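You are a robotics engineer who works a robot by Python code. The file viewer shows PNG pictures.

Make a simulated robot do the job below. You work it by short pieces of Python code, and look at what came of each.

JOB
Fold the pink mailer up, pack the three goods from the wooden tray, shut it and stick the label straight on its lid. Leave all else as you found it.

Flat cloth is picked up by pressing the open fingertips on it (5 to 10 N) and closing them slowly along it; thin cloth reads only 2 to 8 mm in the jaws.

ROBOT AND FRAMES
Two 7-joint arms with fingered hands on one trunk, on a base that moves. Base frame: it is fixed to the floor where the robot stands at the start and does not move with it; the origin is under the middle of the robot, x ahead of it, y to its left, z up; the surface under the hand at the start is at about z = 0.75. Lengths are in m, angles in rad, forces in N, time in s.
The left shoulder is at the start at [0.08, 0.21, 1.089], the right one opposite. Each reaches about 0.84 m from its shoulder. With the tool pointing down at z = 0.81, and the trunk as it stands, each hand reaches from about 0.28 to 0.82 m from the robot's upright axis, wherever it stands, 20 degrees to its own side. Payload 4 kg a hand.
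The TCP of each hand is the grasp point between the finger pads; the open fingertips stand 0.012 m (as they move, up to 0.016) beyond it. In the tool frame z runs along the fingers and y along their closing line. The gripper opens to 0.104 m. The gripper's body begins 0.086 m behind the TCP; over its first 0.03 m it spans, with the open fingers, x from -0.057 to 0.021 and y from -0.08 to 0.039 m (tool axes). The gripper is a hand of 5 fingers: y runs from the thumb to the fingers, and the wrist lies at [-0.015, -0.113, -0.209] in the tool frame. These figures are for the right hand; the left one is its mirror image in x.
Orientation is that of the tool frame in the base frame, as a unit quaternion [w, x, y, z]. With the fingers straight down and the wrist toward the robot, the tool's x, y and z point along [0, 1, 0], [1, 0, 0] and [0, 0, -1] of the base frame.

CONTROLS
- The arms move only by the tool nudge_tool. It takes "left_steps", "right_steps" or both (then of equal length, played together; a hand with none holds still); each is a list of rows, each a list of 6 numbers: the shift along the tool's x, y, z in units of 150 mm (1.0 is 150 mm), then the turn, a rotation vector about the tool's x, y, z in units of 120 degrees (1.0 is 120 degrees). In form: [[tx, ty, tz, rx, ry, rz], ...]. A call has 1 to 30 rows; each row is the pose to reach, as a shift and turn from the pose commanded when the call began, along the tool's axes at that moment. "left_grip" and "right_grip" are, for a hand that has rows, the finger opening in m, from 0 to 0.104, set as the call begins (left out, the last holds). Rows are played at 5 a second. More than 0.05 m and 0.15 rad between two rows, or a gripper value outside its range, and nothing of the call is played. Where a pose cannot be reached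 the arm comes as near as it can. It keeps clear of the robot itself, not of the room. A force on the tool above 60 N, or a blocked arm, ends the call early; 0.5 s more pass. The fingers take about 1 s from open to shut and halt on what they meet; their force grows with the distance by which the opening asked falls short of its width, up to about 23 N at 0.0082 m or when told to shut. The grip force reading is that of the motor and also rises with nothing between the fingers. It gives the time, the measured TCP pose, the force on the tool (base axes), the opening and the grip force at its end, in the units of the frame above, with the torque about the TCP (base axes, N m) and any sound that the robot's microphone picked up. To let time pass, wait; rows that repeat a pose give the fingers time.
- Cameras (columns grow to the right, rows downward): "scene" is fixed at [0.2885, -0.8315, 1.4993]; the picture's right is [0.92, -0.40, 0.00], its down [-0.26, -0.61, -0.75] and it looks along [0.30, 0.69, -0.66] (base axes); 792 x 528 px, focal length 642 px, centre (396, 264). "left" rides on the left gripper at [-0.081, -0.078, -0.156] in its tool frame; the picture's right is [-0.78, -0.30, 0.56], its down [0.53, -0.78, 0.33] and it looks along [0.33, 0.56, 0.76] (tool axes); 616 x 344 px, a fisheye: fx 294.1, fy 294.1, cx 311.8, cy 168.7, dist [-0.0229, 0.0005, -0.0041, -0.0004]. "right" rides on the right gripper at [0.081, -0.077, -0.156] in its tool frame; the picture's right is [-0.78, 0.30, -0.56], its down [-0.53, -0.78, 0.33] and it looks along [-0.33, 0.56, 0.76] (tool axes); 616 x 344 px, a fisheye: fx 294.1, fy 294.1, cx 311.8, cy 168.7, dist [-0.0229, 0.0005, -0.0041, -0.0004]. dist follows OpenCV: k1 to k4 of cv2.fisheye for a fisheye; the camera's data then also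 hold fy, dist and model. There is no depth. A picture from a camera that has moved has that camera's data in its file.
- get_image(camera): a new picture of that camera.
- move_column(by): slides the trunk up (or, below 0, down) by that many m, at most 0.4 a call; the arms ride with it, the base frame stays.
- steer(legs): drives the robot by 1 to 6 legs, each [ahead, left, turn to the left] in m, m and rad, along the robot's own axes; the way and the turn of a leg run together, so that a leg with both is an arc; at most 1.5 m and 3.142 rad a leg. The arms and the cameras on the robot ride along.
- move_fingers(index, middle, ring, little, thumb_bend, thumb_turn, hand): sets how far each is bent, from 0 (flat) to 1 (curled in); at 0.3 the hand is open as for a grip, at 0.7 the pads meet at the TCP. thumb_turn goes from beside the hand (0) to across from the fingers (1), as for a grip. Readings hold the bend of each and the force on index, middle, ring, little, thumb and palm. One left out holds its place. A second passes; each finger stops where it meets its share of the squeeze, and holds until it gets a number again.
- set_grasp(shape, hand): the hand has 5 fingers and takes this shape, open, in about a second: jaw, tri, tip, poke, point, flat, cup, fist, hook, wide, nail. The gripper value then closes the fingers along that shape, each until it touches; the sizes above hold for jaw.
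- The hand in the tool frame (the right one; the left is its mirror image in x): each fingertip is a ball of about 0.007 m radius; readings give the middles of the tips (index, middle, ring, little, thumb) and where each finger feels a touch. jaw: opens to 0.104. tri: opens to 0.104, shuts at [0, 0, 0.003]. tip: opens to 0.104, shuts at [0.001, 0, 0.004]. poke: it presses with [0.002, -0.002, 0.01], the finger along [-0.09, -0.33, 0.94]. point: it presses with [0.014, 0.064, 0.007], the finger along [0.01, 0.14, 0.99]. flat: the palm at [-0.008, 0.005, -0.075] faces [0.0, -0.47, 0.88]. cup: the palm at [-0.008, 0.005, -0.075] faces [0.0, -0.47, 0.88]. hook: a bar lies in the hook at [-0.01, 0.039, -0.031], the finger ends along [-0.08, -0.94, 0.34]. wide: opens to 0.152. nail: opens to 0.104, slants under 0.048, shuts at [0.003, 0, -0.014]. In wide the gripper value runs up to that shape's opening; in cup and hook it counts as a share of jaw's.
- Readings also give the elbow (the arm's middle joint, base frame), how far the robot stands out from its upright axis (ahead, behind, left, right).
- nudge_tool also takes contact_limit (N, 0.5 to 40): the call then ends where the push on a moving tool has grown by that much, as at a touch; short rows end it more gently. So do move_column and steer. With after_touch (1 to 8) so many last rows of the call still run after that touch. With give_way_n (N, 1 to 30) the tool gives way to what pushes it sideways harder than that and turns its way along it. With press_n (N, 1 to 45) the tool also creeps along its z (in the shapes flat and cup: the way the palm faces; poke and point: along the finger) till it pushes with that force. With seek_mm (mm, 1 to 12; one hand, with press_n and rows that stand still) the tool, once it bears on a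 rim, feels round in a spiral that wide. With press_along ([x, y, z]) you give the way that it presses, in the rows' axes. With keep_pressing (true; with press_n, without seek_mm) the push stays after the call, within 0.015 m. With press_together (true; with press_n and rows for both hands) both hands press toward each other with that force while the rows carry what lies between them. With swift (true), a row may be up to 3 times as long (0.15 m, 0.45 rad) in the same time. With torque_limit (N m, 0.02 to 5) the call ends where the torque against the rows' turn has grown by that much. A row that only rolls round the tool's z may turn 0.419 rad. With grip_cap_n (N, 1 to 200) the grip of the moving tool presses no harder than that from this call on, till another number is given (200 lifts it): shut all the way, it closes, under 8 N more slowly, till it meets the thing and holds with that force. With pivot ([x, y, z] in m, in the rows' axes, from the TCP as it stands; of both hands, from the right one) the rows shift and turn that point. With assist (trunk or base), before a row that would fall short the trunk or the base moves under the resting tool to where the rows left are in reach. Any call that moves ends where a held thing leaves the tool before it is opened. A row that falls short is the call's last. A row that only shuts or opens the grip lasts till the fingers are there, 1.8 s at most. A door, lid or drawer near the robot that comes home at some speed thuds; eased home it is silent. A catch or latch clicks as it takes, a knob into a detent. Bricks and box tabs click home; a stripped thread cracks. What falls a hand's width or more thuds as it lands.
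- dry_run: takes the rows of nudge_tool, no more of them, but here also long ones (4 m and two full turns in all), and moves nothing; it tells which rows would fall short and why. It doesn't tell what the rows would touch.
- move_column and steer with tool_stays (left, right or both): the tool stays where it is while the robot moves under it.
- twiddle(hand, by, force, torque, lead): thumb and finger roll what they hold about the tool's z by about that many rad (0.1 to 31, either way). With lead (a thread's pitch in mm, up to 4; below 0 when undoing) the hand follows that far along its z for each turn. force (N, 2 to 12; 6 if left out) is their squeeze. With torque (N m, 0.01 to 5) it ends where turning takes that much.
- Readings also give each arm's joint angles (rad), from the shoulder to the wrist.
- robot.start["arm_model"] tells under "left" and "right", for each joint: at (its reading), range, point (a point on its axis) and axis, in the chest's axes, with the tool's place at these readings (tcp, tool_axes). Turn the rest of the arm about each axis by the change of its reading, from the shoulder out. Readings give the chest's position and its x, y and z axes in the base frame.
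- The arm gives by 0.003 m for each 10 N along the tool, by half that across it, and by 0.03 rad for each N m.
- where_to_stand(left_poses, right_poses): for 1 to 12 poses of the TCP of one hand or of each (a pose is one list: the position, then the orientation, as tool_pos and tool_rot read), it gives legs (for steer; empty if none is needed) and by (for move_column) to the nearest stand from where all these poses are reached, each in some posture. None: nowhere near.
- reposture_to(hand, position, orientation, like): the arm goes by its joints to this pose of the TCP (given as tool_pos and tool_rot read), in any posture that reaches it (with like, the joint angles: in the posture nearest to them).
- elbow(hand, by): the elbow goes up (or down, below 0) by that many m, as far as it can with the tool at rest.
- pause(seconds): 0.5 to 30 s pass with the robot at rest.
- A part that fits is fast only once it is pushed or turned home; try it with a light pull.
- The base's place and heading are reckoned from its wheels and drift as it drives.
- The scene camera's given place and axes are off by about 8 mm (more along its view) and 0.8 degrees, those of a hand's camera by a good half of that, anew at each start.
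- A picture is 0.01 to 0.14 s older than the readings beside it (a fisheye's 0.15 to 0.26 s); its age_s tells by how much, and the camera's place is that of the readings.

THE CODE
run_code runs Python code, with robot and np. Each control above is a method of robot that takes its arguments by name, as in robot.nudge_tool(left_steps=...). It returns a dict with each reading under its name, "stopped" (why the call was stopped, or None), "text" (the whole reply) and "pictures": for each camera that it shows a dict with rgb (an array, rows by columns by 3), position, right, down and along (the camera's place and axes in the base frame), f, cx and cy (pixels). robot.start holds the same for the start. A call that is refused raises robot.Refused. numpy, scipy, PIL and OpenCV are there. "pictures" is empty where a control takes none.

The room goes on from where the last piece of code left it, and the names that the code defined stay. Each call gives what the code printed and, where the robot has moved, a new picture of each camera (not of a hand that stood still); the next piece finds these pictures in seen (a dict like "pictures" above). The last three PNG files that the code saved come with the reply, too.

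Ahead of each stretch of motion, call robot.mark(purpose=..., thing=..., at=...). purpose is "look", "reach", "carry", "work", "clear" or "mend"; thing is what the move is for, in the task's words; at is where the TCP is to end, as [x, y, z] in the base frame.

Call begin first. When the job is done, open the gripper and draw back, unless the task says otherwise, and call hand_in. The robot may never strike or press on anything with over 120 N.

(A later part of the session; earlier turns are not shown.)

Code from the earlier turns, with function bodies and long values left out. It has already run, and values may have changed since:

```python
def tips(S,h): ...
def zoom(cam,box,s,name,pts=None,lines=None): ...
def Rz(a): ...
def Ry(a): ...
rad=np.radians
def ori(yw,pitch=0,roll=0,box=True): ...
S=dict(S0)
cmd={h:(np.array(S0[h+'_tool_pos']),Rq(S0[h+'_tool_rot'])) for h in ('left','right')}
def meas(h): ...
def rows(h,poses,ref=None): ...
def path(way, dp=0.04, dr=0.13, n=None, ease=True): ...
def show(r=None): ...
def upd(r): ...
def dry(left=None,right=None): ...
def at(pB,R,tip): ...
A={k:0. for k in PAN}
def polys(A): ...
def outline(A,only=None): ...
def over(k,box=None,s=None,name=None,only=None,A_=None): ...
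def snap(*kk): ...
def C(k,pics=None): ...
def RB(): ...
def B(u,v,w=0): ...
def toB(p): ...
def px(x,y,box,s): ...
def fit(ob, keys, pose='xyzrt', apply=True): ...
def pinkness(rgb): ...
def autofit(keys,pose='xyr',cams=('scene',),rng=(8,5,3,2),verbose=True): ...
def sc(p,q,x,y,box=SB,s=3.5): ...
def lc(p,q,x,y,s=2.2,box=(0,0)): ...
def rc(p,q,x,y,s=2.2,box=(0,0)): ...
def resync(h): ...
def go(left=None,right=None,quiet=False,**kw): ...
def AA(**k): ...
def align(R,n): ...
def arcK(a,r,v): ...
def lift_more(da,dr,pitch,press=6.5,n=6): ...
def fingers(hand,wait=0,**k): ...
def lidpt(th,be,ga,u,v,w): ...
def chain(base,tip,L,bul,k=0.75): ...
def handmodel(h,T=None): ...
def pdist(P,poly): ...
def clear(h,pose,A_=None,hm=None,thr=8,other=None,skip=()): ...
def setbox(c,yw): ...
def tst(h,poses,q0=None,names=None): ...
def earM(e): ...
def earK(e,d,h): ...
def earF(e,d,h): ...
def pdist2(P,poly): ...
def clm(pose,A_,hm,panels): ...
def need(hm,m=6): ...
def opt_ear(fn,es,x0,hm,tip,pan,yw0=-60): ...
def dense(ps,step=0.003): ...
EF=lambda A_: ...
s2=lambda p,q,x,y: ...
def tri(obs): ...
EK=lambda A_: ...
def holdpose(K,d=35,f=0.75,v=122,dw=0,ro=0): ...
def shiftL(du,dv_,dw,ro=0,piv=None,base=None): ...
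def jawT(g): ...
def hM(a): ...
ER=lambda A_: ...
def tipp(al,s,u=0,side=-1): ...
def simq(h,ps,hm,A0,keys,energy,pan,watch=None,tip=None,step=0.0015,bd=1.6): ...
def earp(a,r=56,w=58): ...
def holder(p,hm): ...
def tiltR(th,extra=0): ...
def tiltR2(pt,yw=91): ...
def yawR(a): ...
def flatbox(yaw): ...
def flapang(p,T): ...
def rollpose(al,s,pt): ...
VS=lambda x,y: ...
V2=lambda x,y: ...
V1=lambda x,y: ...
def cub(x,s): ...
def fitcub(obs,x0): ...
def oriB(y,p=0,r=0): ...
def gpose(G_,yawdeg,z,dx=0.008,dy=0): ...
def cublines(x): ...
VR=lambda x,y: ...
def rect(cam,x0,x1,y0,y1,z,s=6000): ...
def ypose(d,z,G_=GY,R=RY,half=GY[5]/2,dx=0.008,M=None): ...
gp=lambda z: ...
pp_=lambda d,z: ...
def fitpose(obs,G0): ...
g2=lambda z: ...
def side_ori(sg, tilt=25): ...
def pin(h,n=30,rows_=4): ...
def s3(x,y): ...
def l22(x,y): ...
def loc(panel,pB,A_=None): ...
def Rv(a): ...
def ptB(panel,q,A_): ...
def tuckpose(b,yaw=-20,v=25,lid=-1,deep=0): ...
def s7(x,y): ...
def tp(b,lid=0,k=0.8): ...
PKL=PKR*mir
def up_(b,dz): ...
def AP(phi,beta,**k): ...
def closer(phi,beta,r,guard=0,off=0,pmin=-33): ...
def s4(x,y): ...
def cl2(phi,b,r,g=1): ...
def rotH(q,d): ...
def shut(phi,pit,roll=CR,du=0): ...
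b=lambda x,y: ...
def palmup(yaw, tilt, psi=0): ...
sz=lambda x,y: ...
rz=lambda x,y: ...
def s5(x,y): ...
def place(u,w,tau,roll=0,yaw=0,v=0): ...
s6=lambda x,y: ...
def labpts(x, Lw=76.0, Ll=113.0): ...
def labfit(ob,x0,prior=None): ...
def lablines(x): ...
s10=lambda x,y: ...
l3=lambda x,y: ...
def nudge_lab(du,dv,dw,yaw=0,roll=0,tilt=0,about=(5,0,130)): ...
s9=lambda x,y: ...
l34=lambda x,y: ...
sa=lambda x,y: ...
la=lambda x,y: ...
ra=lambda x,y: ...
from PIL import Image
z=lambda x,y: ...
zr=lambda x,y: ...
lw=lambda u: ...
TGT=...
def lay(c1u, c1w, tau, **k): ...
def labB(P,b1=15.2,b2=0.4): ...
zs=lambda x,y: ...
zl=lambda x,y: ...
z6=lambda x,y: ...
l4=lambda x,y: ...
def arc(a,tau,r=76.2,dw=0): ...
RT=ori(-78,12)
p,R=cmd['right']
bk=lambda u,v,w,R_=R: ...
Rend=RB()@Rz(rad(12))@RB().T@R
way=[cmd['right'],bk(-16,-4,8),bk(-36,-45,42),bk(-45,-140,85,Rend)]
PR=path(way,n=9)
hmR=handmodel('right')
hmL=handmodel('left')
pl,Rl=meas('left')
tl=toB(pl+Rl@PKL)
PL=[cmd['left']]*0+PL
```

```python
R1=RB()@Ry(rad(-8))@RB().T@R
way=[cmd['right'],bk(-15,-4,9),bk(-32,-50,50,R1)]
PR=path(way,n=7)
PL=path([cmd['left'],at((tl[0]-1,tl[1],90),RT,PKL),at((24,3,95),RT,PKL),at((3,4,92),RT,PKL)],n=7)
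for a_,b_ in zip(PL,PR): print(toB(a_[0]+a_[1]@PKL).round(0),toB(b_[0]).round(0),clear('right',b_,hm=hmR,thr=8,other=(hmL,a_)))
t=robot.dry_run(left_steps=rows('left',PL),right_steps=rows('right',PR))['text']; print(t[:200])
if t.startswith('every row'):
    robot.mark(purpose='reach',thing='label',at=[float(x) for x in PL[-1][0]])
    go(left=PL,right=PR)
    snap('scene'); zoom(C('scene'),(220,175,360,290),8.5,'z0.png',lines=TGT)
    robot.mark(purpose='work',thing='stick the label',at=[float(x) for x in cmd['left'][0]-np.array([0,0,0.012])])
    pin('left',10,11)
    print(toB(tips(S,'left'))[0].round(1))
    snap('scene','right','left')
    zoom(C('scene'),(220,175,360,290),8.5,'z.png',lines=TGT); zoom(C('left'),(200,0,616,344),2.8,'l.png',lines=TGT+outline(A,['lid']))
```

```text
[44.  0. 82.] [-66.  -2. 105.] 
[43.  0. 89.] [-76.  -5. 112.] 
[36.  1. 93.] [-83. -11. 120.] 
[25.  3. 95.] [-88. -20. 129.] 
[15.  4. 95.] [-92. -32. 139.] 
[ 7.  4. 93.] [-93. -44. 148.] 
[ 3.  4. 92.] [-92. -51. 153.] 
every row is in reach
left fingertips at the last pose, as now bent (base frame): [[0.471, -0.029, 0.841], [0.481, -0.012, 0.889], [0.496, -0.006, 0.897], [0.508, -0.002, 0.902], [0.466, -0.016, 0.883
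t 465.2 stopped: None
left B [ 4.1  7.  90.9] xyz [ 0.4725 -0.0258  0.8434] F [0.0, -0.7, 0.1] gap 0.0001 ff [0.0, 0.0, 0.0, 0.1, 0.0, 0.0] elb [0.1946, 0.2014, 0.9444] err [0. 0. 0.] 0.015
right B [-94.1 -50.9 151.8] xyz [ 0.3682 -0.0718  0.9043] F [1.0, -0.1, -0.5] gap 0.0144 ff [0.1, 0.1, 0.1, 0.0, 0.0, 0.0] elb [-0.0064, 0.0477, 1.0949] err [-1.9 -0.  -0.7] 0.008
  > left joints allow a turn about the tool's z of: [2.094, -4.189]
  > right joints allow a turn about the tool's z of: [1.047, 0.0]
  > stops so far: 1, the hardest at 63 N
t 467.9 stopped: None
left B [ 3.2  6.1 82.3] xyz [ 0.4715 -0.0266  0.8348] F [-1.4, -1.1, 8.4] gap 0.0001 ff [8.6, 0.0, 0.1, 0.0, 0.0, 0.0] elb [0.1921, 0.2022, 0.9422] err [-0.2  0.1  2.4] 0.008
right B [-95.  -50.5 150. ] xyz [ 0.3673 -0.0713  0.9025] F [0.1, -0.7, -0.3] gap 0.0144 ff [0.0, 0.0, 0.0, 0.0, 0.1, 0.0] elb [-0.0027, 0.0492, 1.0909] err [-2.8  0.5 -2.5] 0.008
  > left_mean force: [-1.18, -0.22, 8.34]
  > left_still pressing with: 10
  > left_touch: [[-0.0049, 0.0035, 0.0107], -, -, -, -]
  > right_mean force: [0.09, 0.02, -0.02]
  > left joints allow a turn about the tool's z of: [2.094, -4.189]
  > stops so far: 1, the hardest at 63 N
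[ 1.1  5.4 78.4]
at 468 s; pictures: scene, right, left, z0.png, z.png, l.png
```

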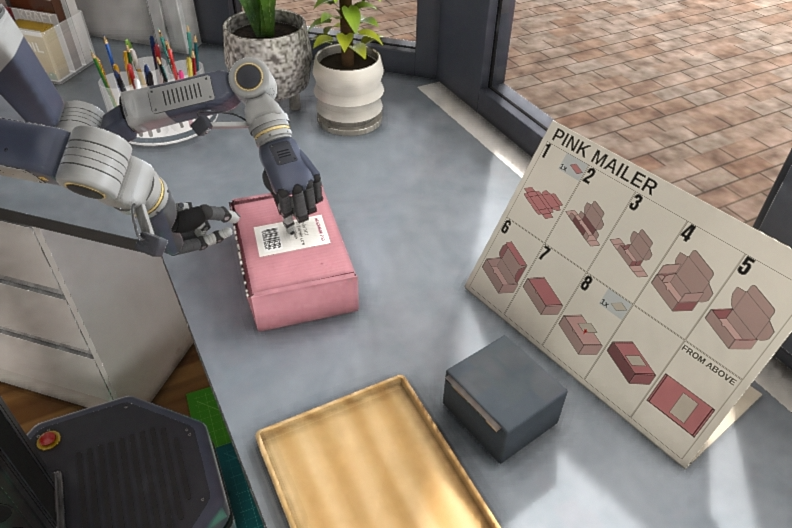

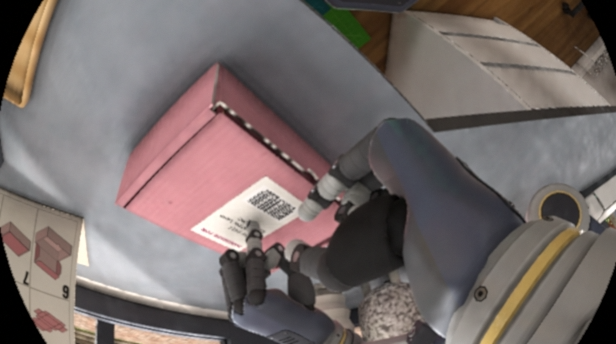

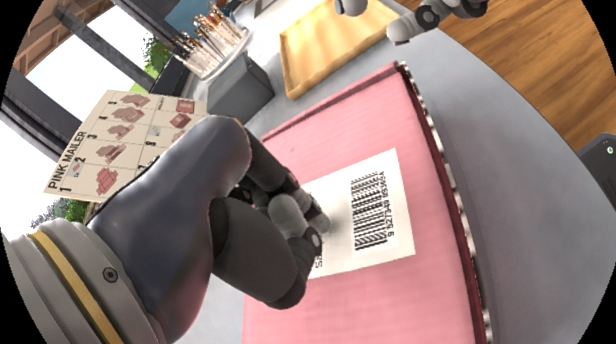

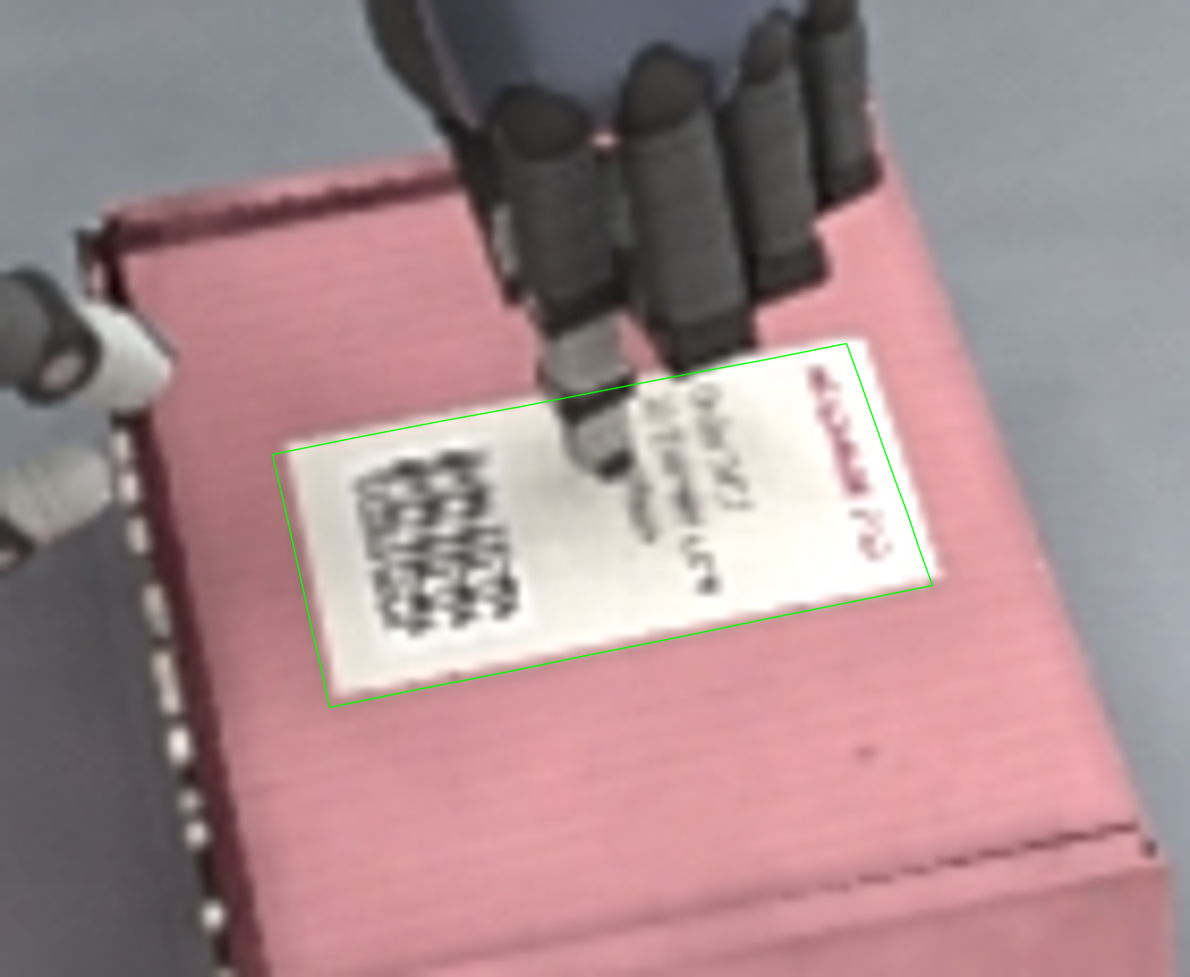

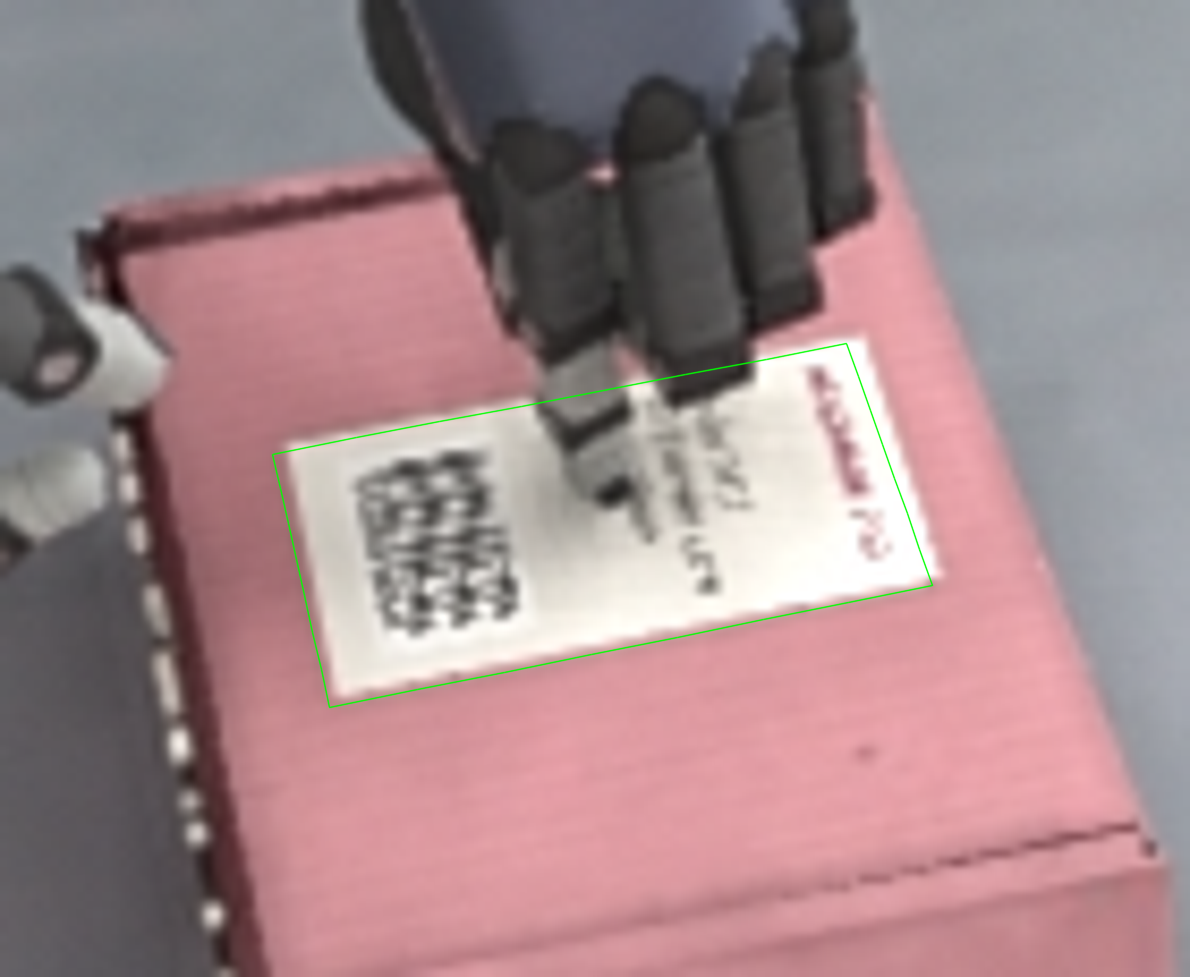

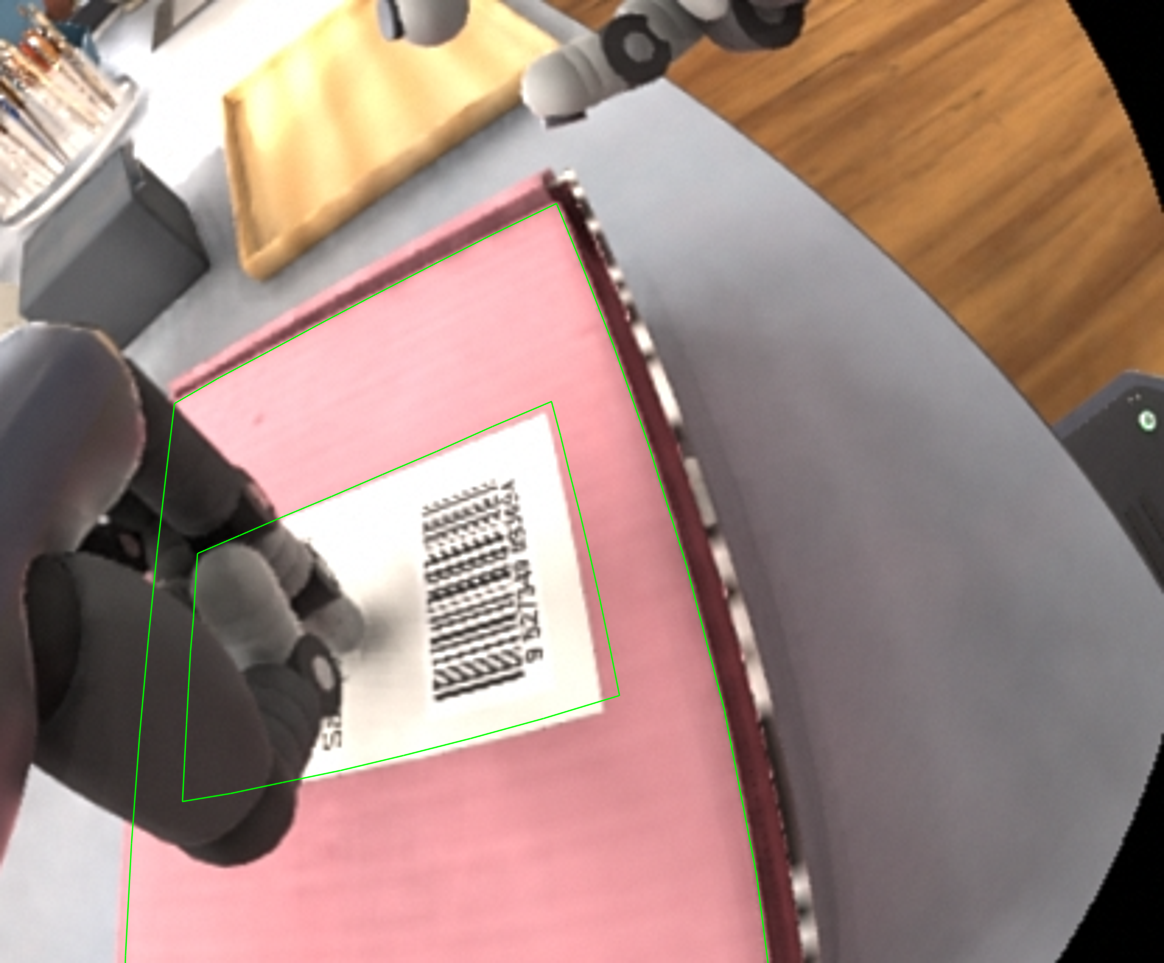

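```python
resync('right'); resync('left')
p,R=cmd['right']
pl,Rl=meas('left'); tl=toB(pl+Rl@PKL)
PL=path([cmd['left'],at((tl[0]-1,tl[1],87),RT,PKL),at((-18,4,90),RT,PKL),at((-34,4,87),RT,PKL)],n=7)
ok=False
for yw,tilt,d in ((0,-10,(10,-125,20)),(0,-14,(15,-110,15)),(-8,-14,(15,-100,15)),(0,-14,(10,-80,10))):
    R2=RB()@Rz(rad(yw))@Ry(rad(tilt))@RB().T@R
    PR=path([cmd['right'],(p+RB()@np.array(d)/1000,R2)],n=7)
    t=robot.dry_run(left_steps=rows('left',PL),right_steps=rows('right',PR))['text']; print(yw,tilt,d,t[:150])
    if t.startswith('every row'): ok=True; break
for a_,b_ in zip(PL,PR): print(toB(a_[0]+a_[1]@PKL).round(0),toB(b_[0]).round(0),clear('right',b_,hm=hmR,thr=40,other=(hmL,a_)))
if ok:
    robot.mark(purpose='reach',thing='label',at=[float(x) for x in PL[-1][0]])
    go(left=PL,right=PR,right_grip=0.06,grip_cap_n=200)
    robot.mark(purpose='work',thing='stick the label',at=[float(x) for x in cmd['left'][0]-np.array([0,0,0.009])])
    pin('left',10,11)
    print(toB(tips(S,'left'))[0].round(1))
    snap('scene','right','left')
    zoom(C('scene'),(215,170,415,340),6,'z.png',lines=TGT); zoom(C('left'),(200,0,616,344),2.8,'l.png',lines=TGT+outline(A,['lid']))
```

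```text
0 -10 (10, -125, 20) every row is in reach
left fingertips at the last pose, as now bent (base frame): [[0.435, -0.022, 0.838], [0.445, -0.007, 0.886], [0.461, -0.001, 0.8
[ 1.  4. 81.] [-94. -60. 151.] 
[ 0.  4. 87.] [-93. -79. 155.] 
[-6.  4. 89.] [ -91. -102.  158.] 
[-16.   4.  90.] [ -89. -124.  162.] 
[-24.   4.  90.] [ -87. -147.  165.] 
[-31.   4.  88.] [ -86. -166.  169.] 
[-34.   4.  87.] [ -85. -176.  170.] 
t 469.8 stopped: None
left B [-32.2   6.4  89.1] xyz [ 0.4364 -0.0221  0.8416] F [-0.1, -1.1, -0.3] gap 0.0001 ff [0.1, 0.1, 0.0, 0.1, 0.1, 0.1] elb [0.1602, 0.2061, 0.9293] err [ 0.1  0.6 -0.7] 0.004
right B [ -83.9 -174.4  169.7] xyz [ 0.3638 -0.1956  0.9222] F [0.5, 0.0, -0.9] gap 0.058 ff [0.0, 0.0, 0.0, 0.0, 0.1, 0.1] elb [0.0516, -0.0102, 0.9995] err [ 1.2  1.  -0.3] 0.006
  > left joints allow a turn about the tool's z of: [2.443, -4.538]
  > right joints allow a turn about the tool's z of: [0.873, -0.175]
  > stops so far: 1, the hardest at 63 N
t 472.3 stopped: None
left B [-31.    6.6  82.2] xyz [ 0.4376 -0.0221  0.8347] F [-2.0, 0.2, 8.9] gap 0.0001 ff [8.9, 0.0, 0.1, 0.0, 0.0, 0.0] elb [0.1602, 0.2061, 0.9293] err [-0.3  0.3  2.6] 0.003
right B [ -83.9 -174.5  169.3] xyz [ 0.3638 -0.1957  0.9218] F [0.3, -1.2, -0.2] gap 0.058 ff [0.0, 0.0, 0.0, 0.1, 0.0, 0.1] elb [0.0516, -0.0102, 0.9995] err [ 1.2  0.9 -0.7] 0.006
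  > left_mean force: [-1.26, -0.11, 8.49]
  > left_still pressing with: 10
  > left_touch: [[-0.0054, 0.0037, 0.0114], -, -, -, -]
  > right_mean force: [-0.27, -0.07, 0.1]
  > left joints allow a turn about the tool's z of: [2.443, -4.363]
  > stops so far: 1, the hardest at 63 N
[-33.4   5.7  79. ]
at 472 s; pictures: scene, right, left, z.png, l.png
```

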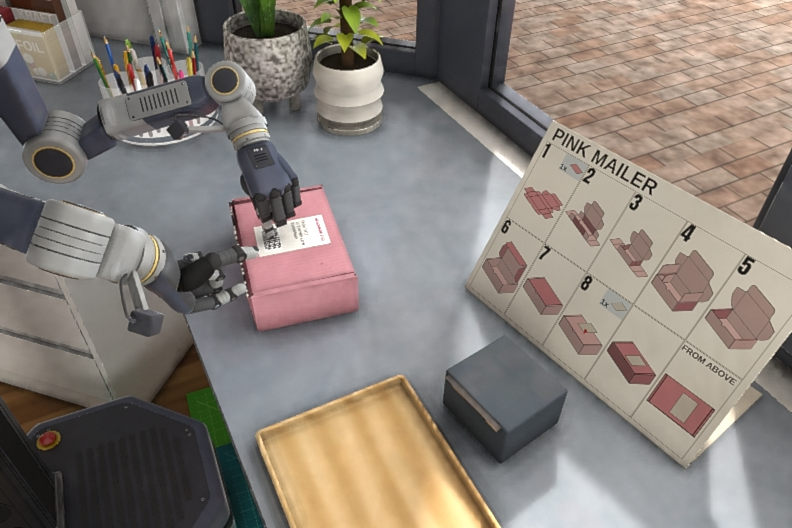

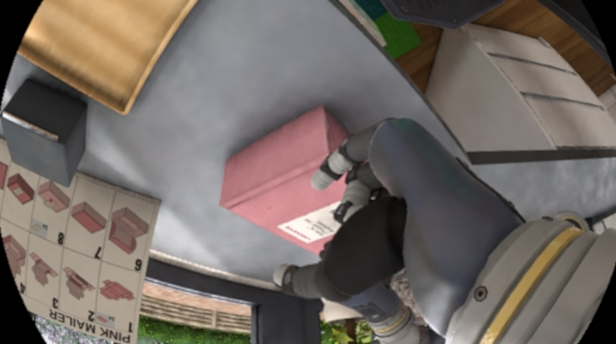

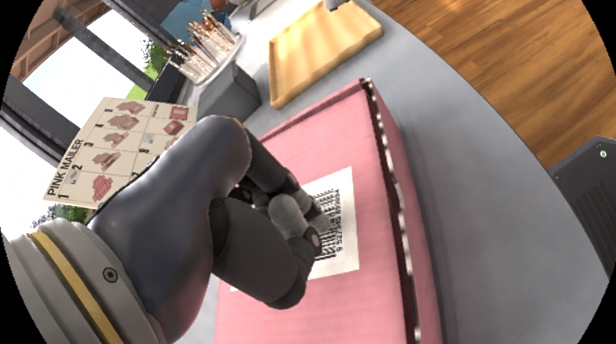

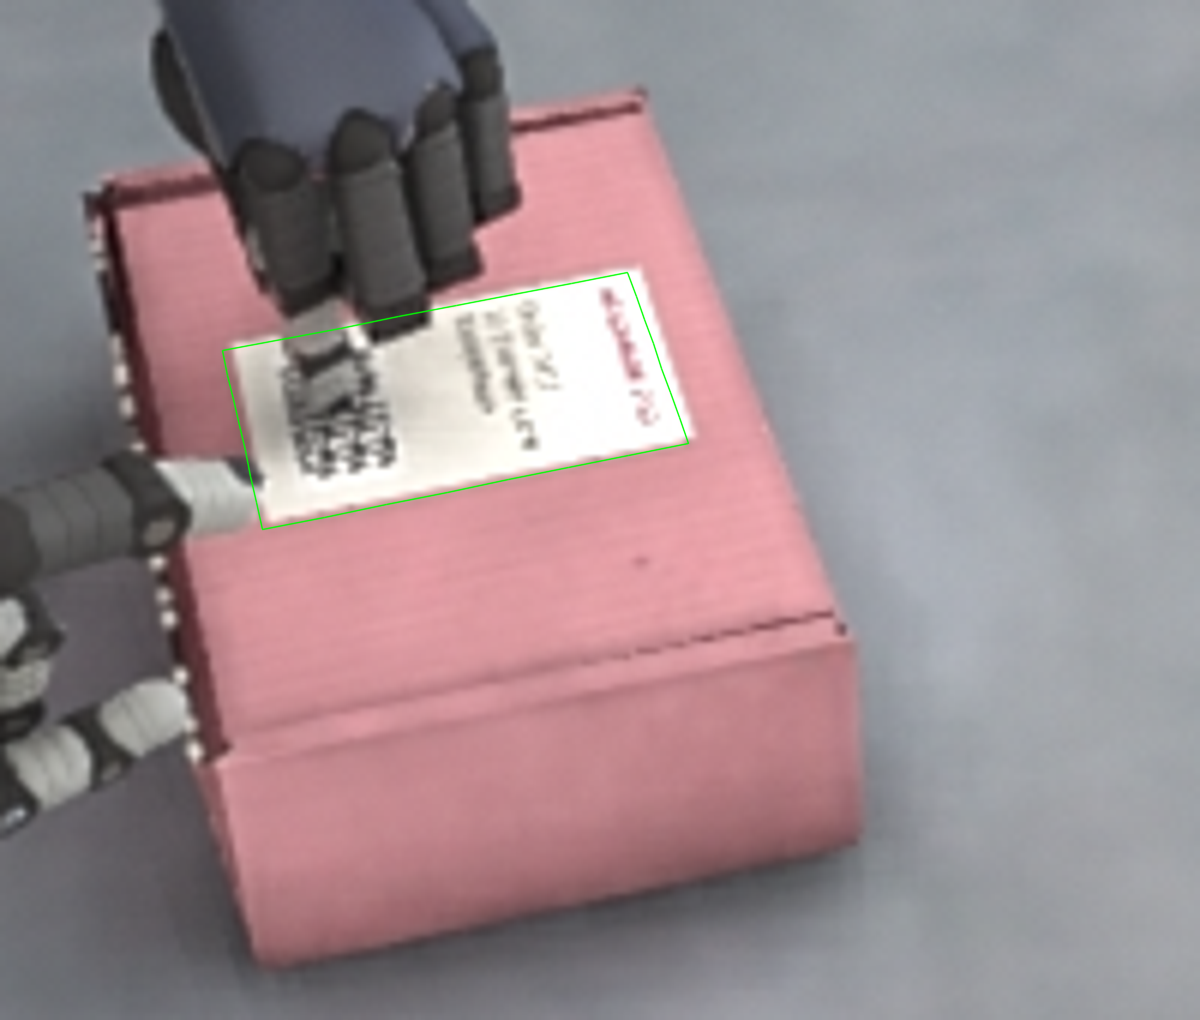

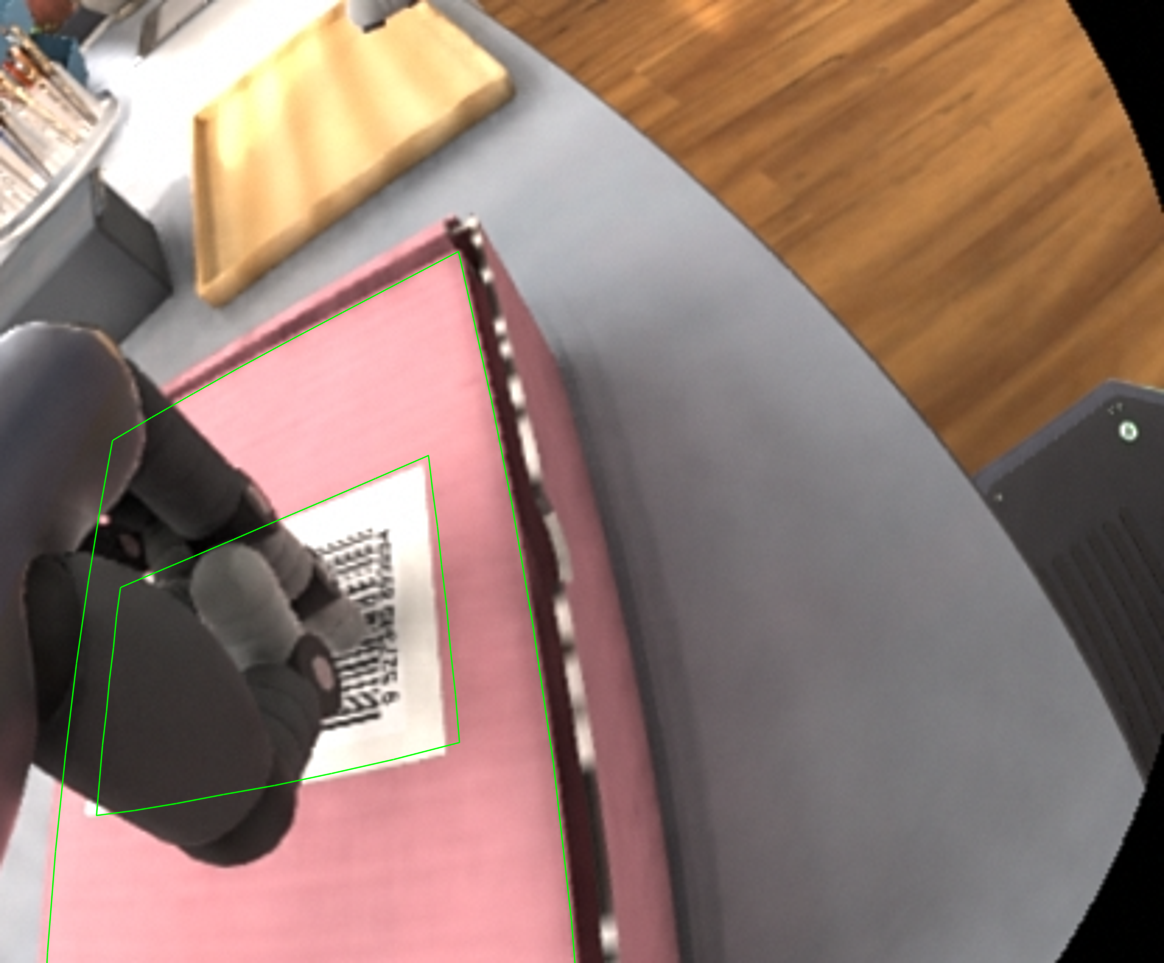

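```python
resync('right'); resync('left')
p,R=cmd['right']
pl,Rl=meas('left'); tl=toB(pl+Rl@PKL)
PL=path([cmd['left'],at((tl[0],tl[1]+1,100),RT,PKL),at((-36,55,160),ori(-68,12),PKL),at((-45,175,215),ori(-45,12),PKL)],n=10)
for d in ((5,-70,55),(15,-60,50),(20,-50,40)):
    PR=path([cmd['right'],(p+RB()@np.array(d)/1000,RB()@Ry(rad(-6))@RB().T@R)],n=10)
    t=robot.dry_run(left_steps=rows('left',PL),right_steps=rows('right',PR))['text']; print(d,t[:250])
    if t.startswith('every row'): break
tst('left',PL[1::2]); 
if t.startswith('every row'):
    robot.mark(purpose='clear',thing='pink mailer',at=[float(x) for x in PL[-1][0]])
    go(left=PL,right=PR,right_grip=0.104)
    r=upd(robot.set_grasp(shape='jaw',hand='left')); show(r)
    snap('scene','right','left')
    zoom(C('scene'),(215,170,415,340),6,'z.png'); zoom(C('left'),(0,0,616,344),2,'l.png'); zoom(C('right'),(0,0,616,344),2,'r.png')
```

```text
(5, -70, 55) every row is in reach
left fingertips at the last pose, as now bent (base frame): [[0.443, 0.149, 0.965], [0.443, 0.166, 1.013], [0.453, 0.18, 1.022], [0.46, 0.19, 1.027], [0.433, 0.155, 1.008]]
right fingertips at the last pose, as now bent (base fr
left 0 [ 0.438 -0.019  0.865] err 0.0000 0.000 [-0.09  0.36 -0.15  1.54  0.84 -1.53 -1.09] elb [0.17 0.2  0.93] wr [0.43 0.14 1.05]
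left 1 [0.44  0.019 0.908] err 0.0000 0.000 [-0.02  0.36 -0.1   1.7   0.82 -1.63 -0.97] elb [0.16 0.21 0.93] wr [0.42 0.17 1.09]
left 2 [0.441 0.063 0.938] err 0.0000 0.000 [ 0.04  0.35 -0.05  1.83  0.79 -1.7  -0.86] elb [0.16 0.21 0.93] wr [0.4  0.21 1.12]
left 3 [0.443 0.114 0.961] err 0.0000 0.000 [ 0.13  0.35  0.02  1.93  0.77 -1.77 -0.79] elb [0.16 0.22 0.93] wr [0.37 0.25 1.14]
left 4 [0.444 0.149 0.97 ] err 0.0000 0.000 [ 0.19  0.36  0.07  1.97  0.77 -1.81 -0.76] elb [0.16 0.22 0.93] wr [0.36 0.28 1.15]
t 475.4 stopped: None
left B [-44.2 179.1 216.2] xyz [0.4448 0.1508 0.9687] F [-0.8, 0.0, -0.2] gap 0.0001 ff [0.1, 0.0, 0.0, 0.1, 0.0, 0.0] elb [0.1636, 0.2259, 0.9318] err [ 0.5  1.6 -1.6] 0.008
right B [ -79.  -245.6  226.3] xyz [ 0.3603 -0.2669  0.9788] F [0.5, 0.7, 0.0] gap 0.0921 ff [0.0, 0.0, 0.0, 0.0, 0.0, 0.0] elb [0.0671, -0.1217, 0.9365] err [-0.2 -1.1  2. ] 0.005
  > left joints allow a turn about the tool's z of: [3.142, -1.745]
  > right joints allow a turn about the tool's z of: [0.349, -0.698]
  > stops so far: 1, the hardest at 63 N
t 476.5 stopped: None
left B [-44.1 179.  216. ] xyz [0.4448 0.1507 0.9685] F [0.5, -0.1, 0.1] gap 0.0956 ff [0.0, 0.1, 0.0, 0.0, 0.1, 0.1] elb [0.1636, 0.2259, 0.9318] err [ 0.5  1.5 -1.8] 0.008
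right B [ -78.9 -245.6  226.2] xyz [ 0.3604 -0.2669  0.9787] F [-0.1, 0.8, 0.2] gap 0.0921 ff [0.0, 0.1, 0.0, 0.1, 0.0, 0.0] elb [0.0671, -0.1217, 0.9365] err [-0.1 -1.1  1.9] 0.006
  > stops so far: 1, the hardest at 63 N
at 477 s; pictures: scene, right, left, z.png, l.png, r.png
```

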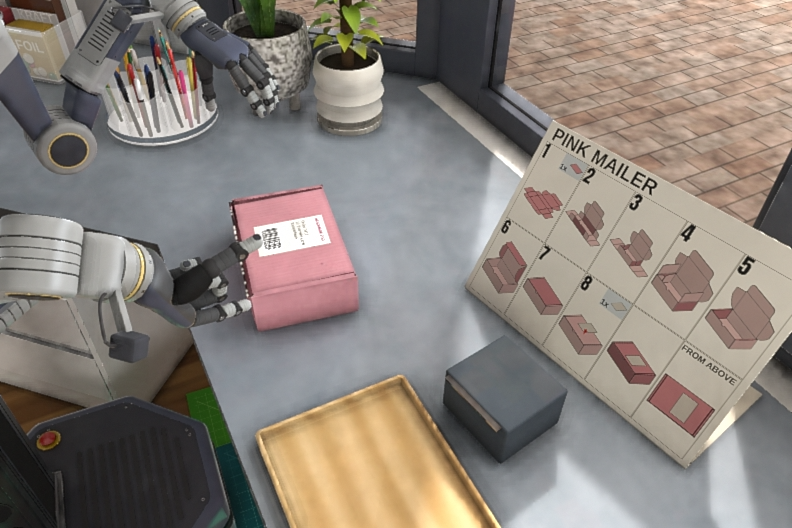

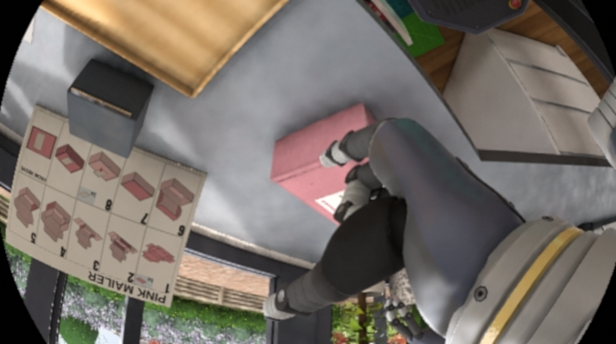

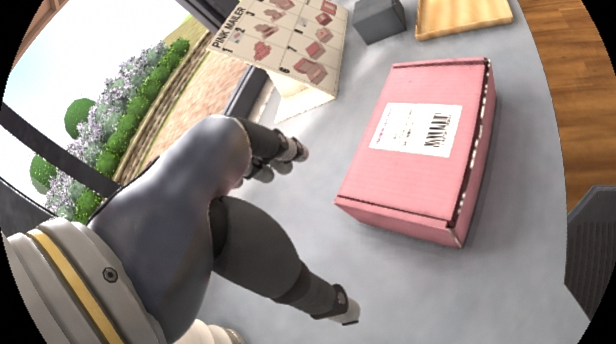

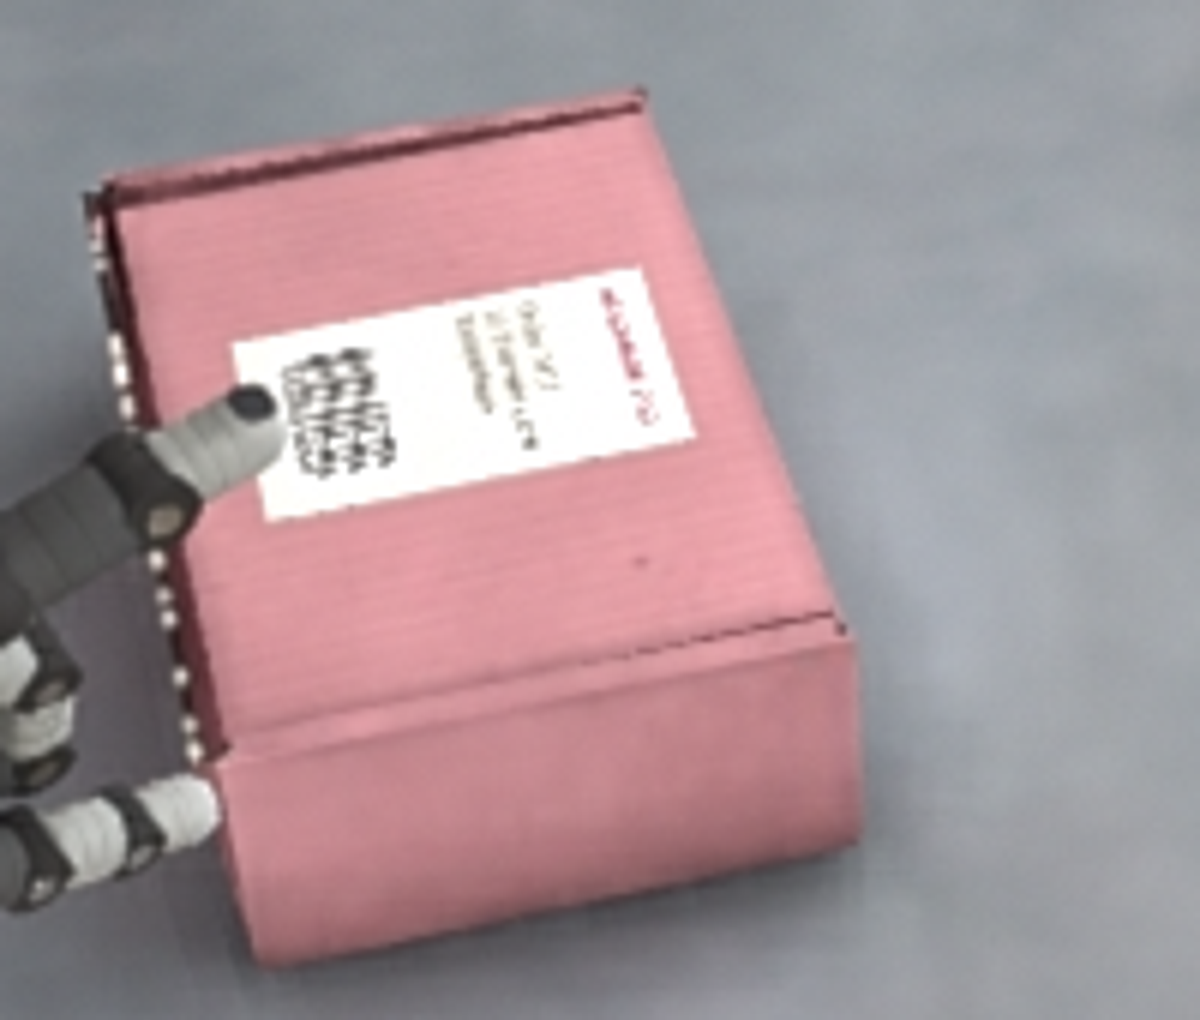

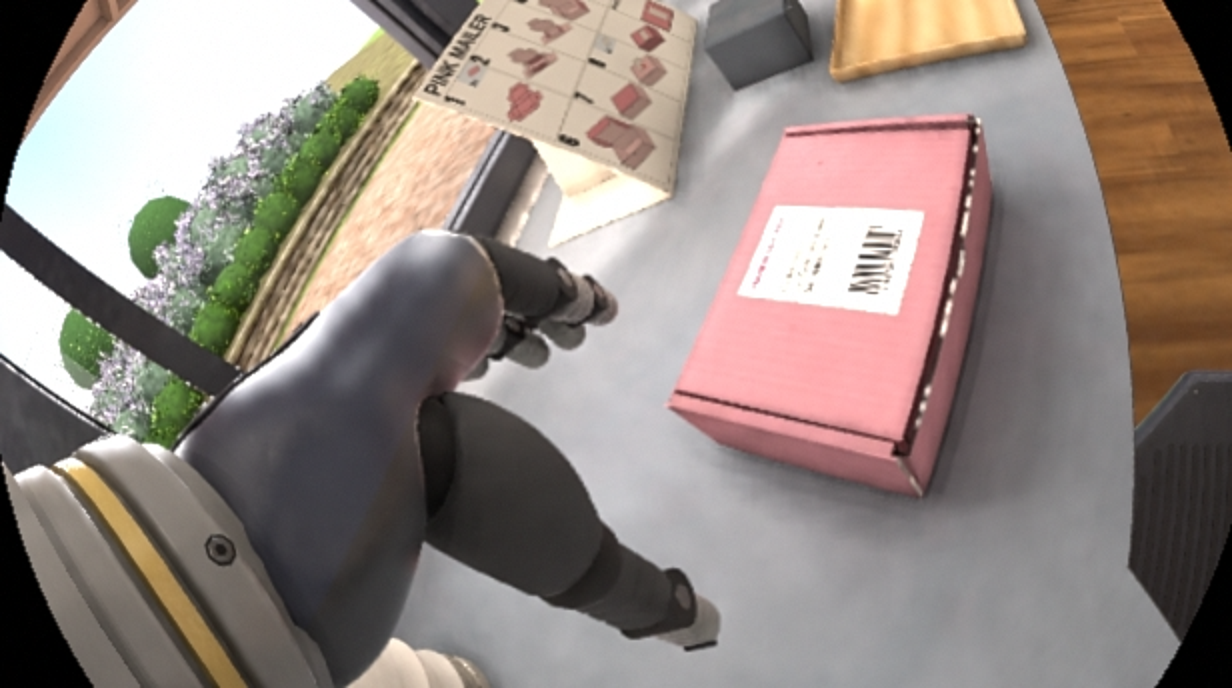

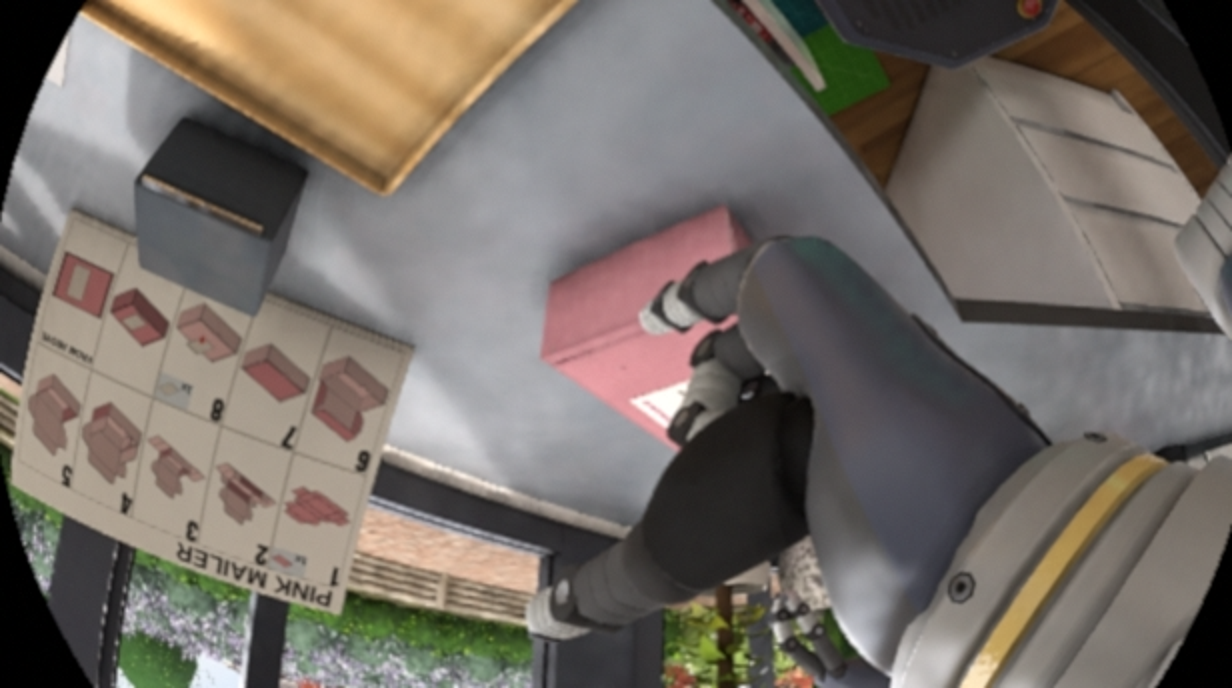

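```python
cS,cL=C('scene'),C('left')
s6_=lambda x,y:(cS,px(x,y,(215,170),6)); l2=lambda x,y:(cL,px(x,y,(0,0),2))
Q={}
for nm,o in (('fl',[s6_(641,266),l2(738,294)]),('fr',[s6_(695,436),l2(775,206)]),('nl',[s6_(232,342),l2(898,314)]),('nr',[s6_(268,521),l2(924,211)])):
    Y,e_=tri(o); Q[nm]=toB(Y); print(nm,Q[nm].round(1),np.round(e_,1))
d=(Q['fl']+Q['fr']-Q['nl']-Q['nr']); e=(Q['fl']+Q['nl']-Q['fr']-Q['nr'])
print('yaw long',np.degrees(np.arctan2(d[1],d[0])).round(2),'yaw short',np.degrees(np.arctan2(-e[0],e[1])).round(2),'centre',np.mean(list(Q.values()),0).round(1))
a0_=robot.start['pictures']['scene']['rgb']; a1_=cS['rgb']
Image.fromarray(np.vstack([a0_,a1_])).save('cmp.png')
zoom(cL,(320,40,520,260),5,'l.png')
zoom(cS,(470,120,792,480),3,'card.png')
```

```text
fl [59.9 38.1 76. ] [0.5 0.6]
fr [ 58.4 -38.1  76.2] [0.3 0.3]
nl [-55.   40.1  72.6] [0.5 0.7]
nr [-55.8 -36.3  72.4] [0.2 0.3]
yaw long -0.93 yaw short -0.89 centre [ 1.9  0.9 74.3]
at 477 s; pictures: cmp.png, l.png, card.png
```

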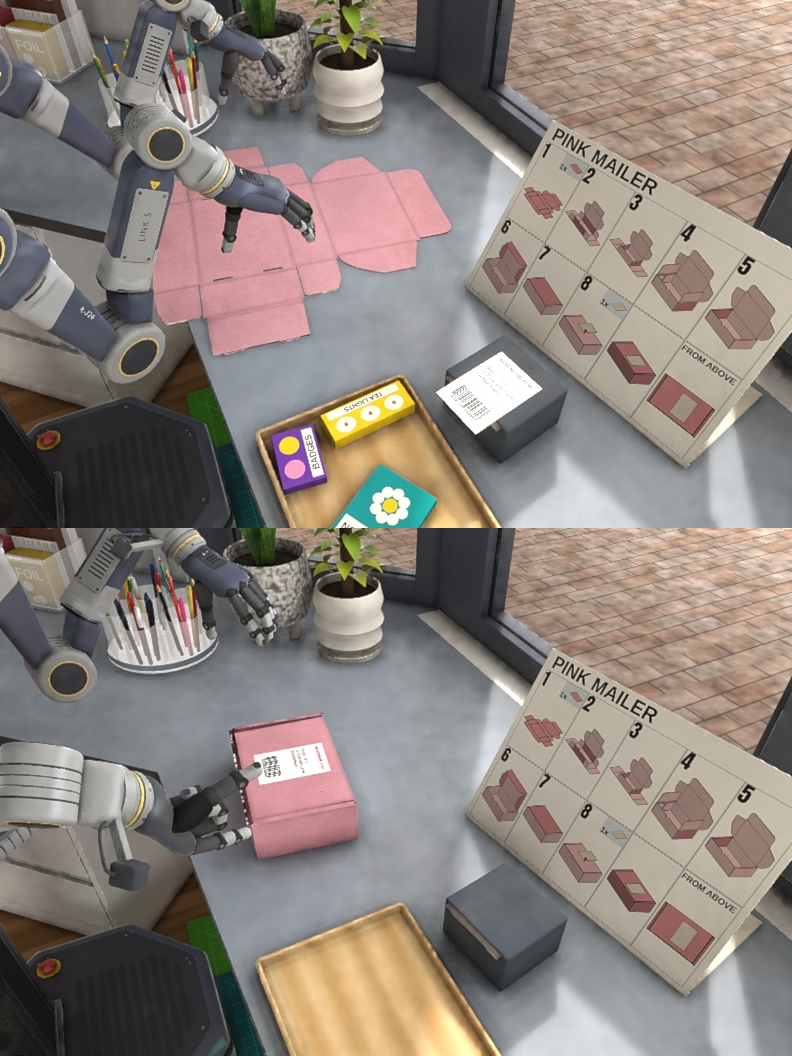

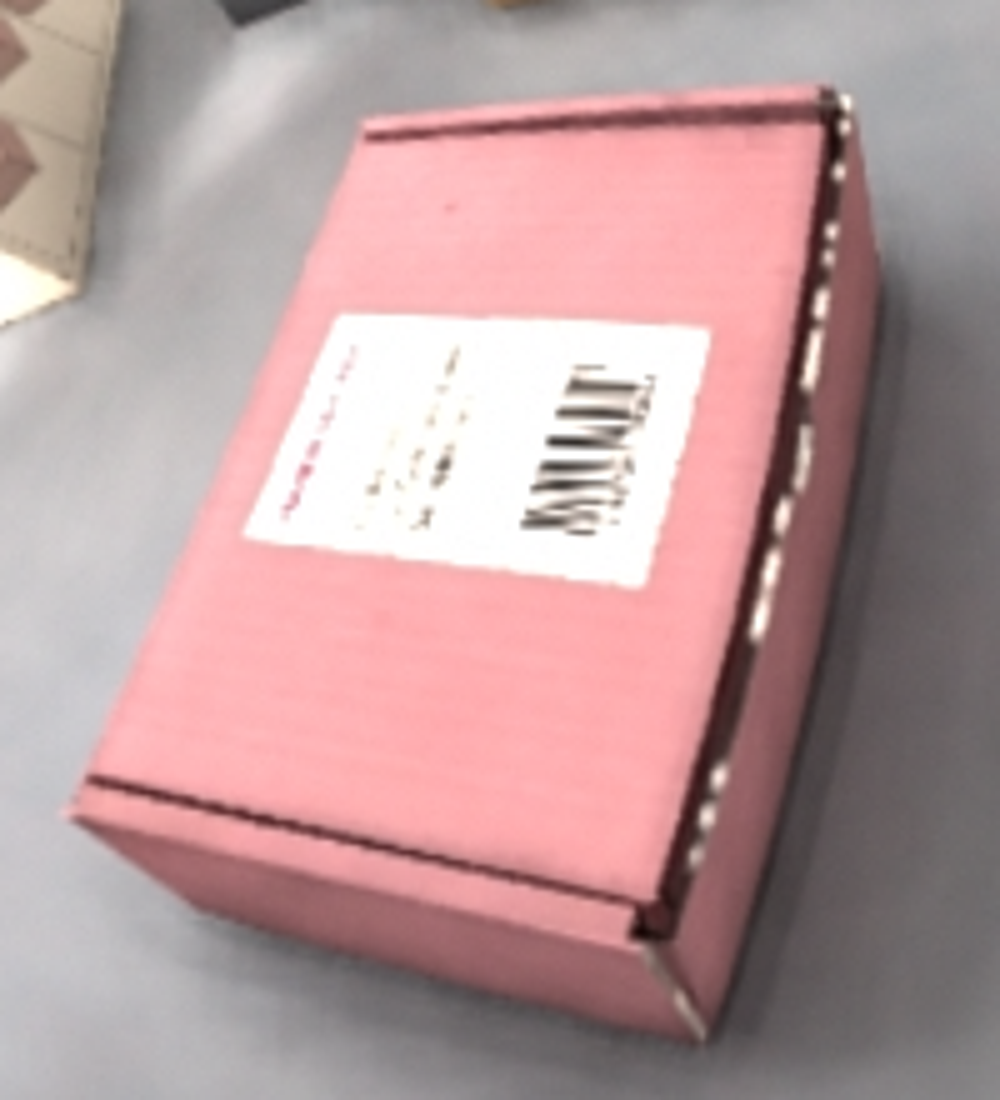

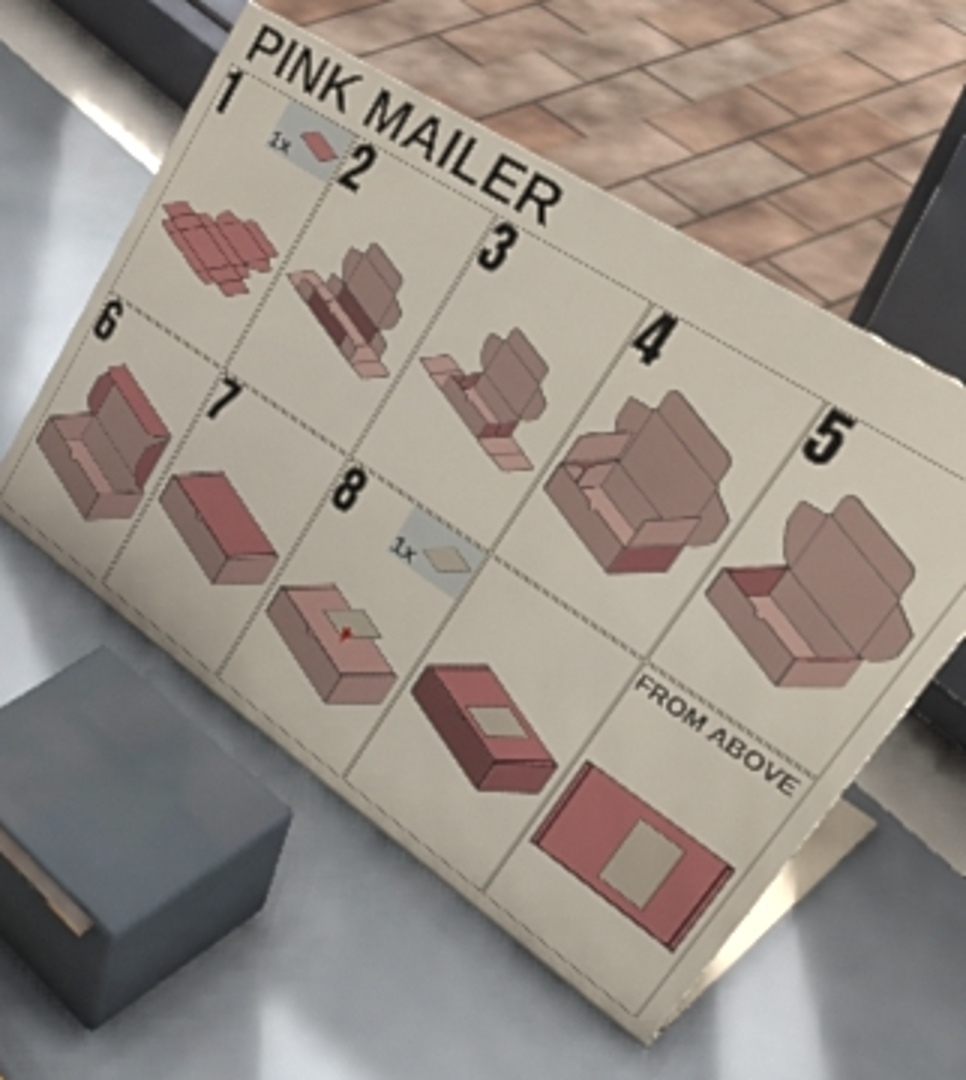

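Request:
hand_in()

```text
Handed in.
```

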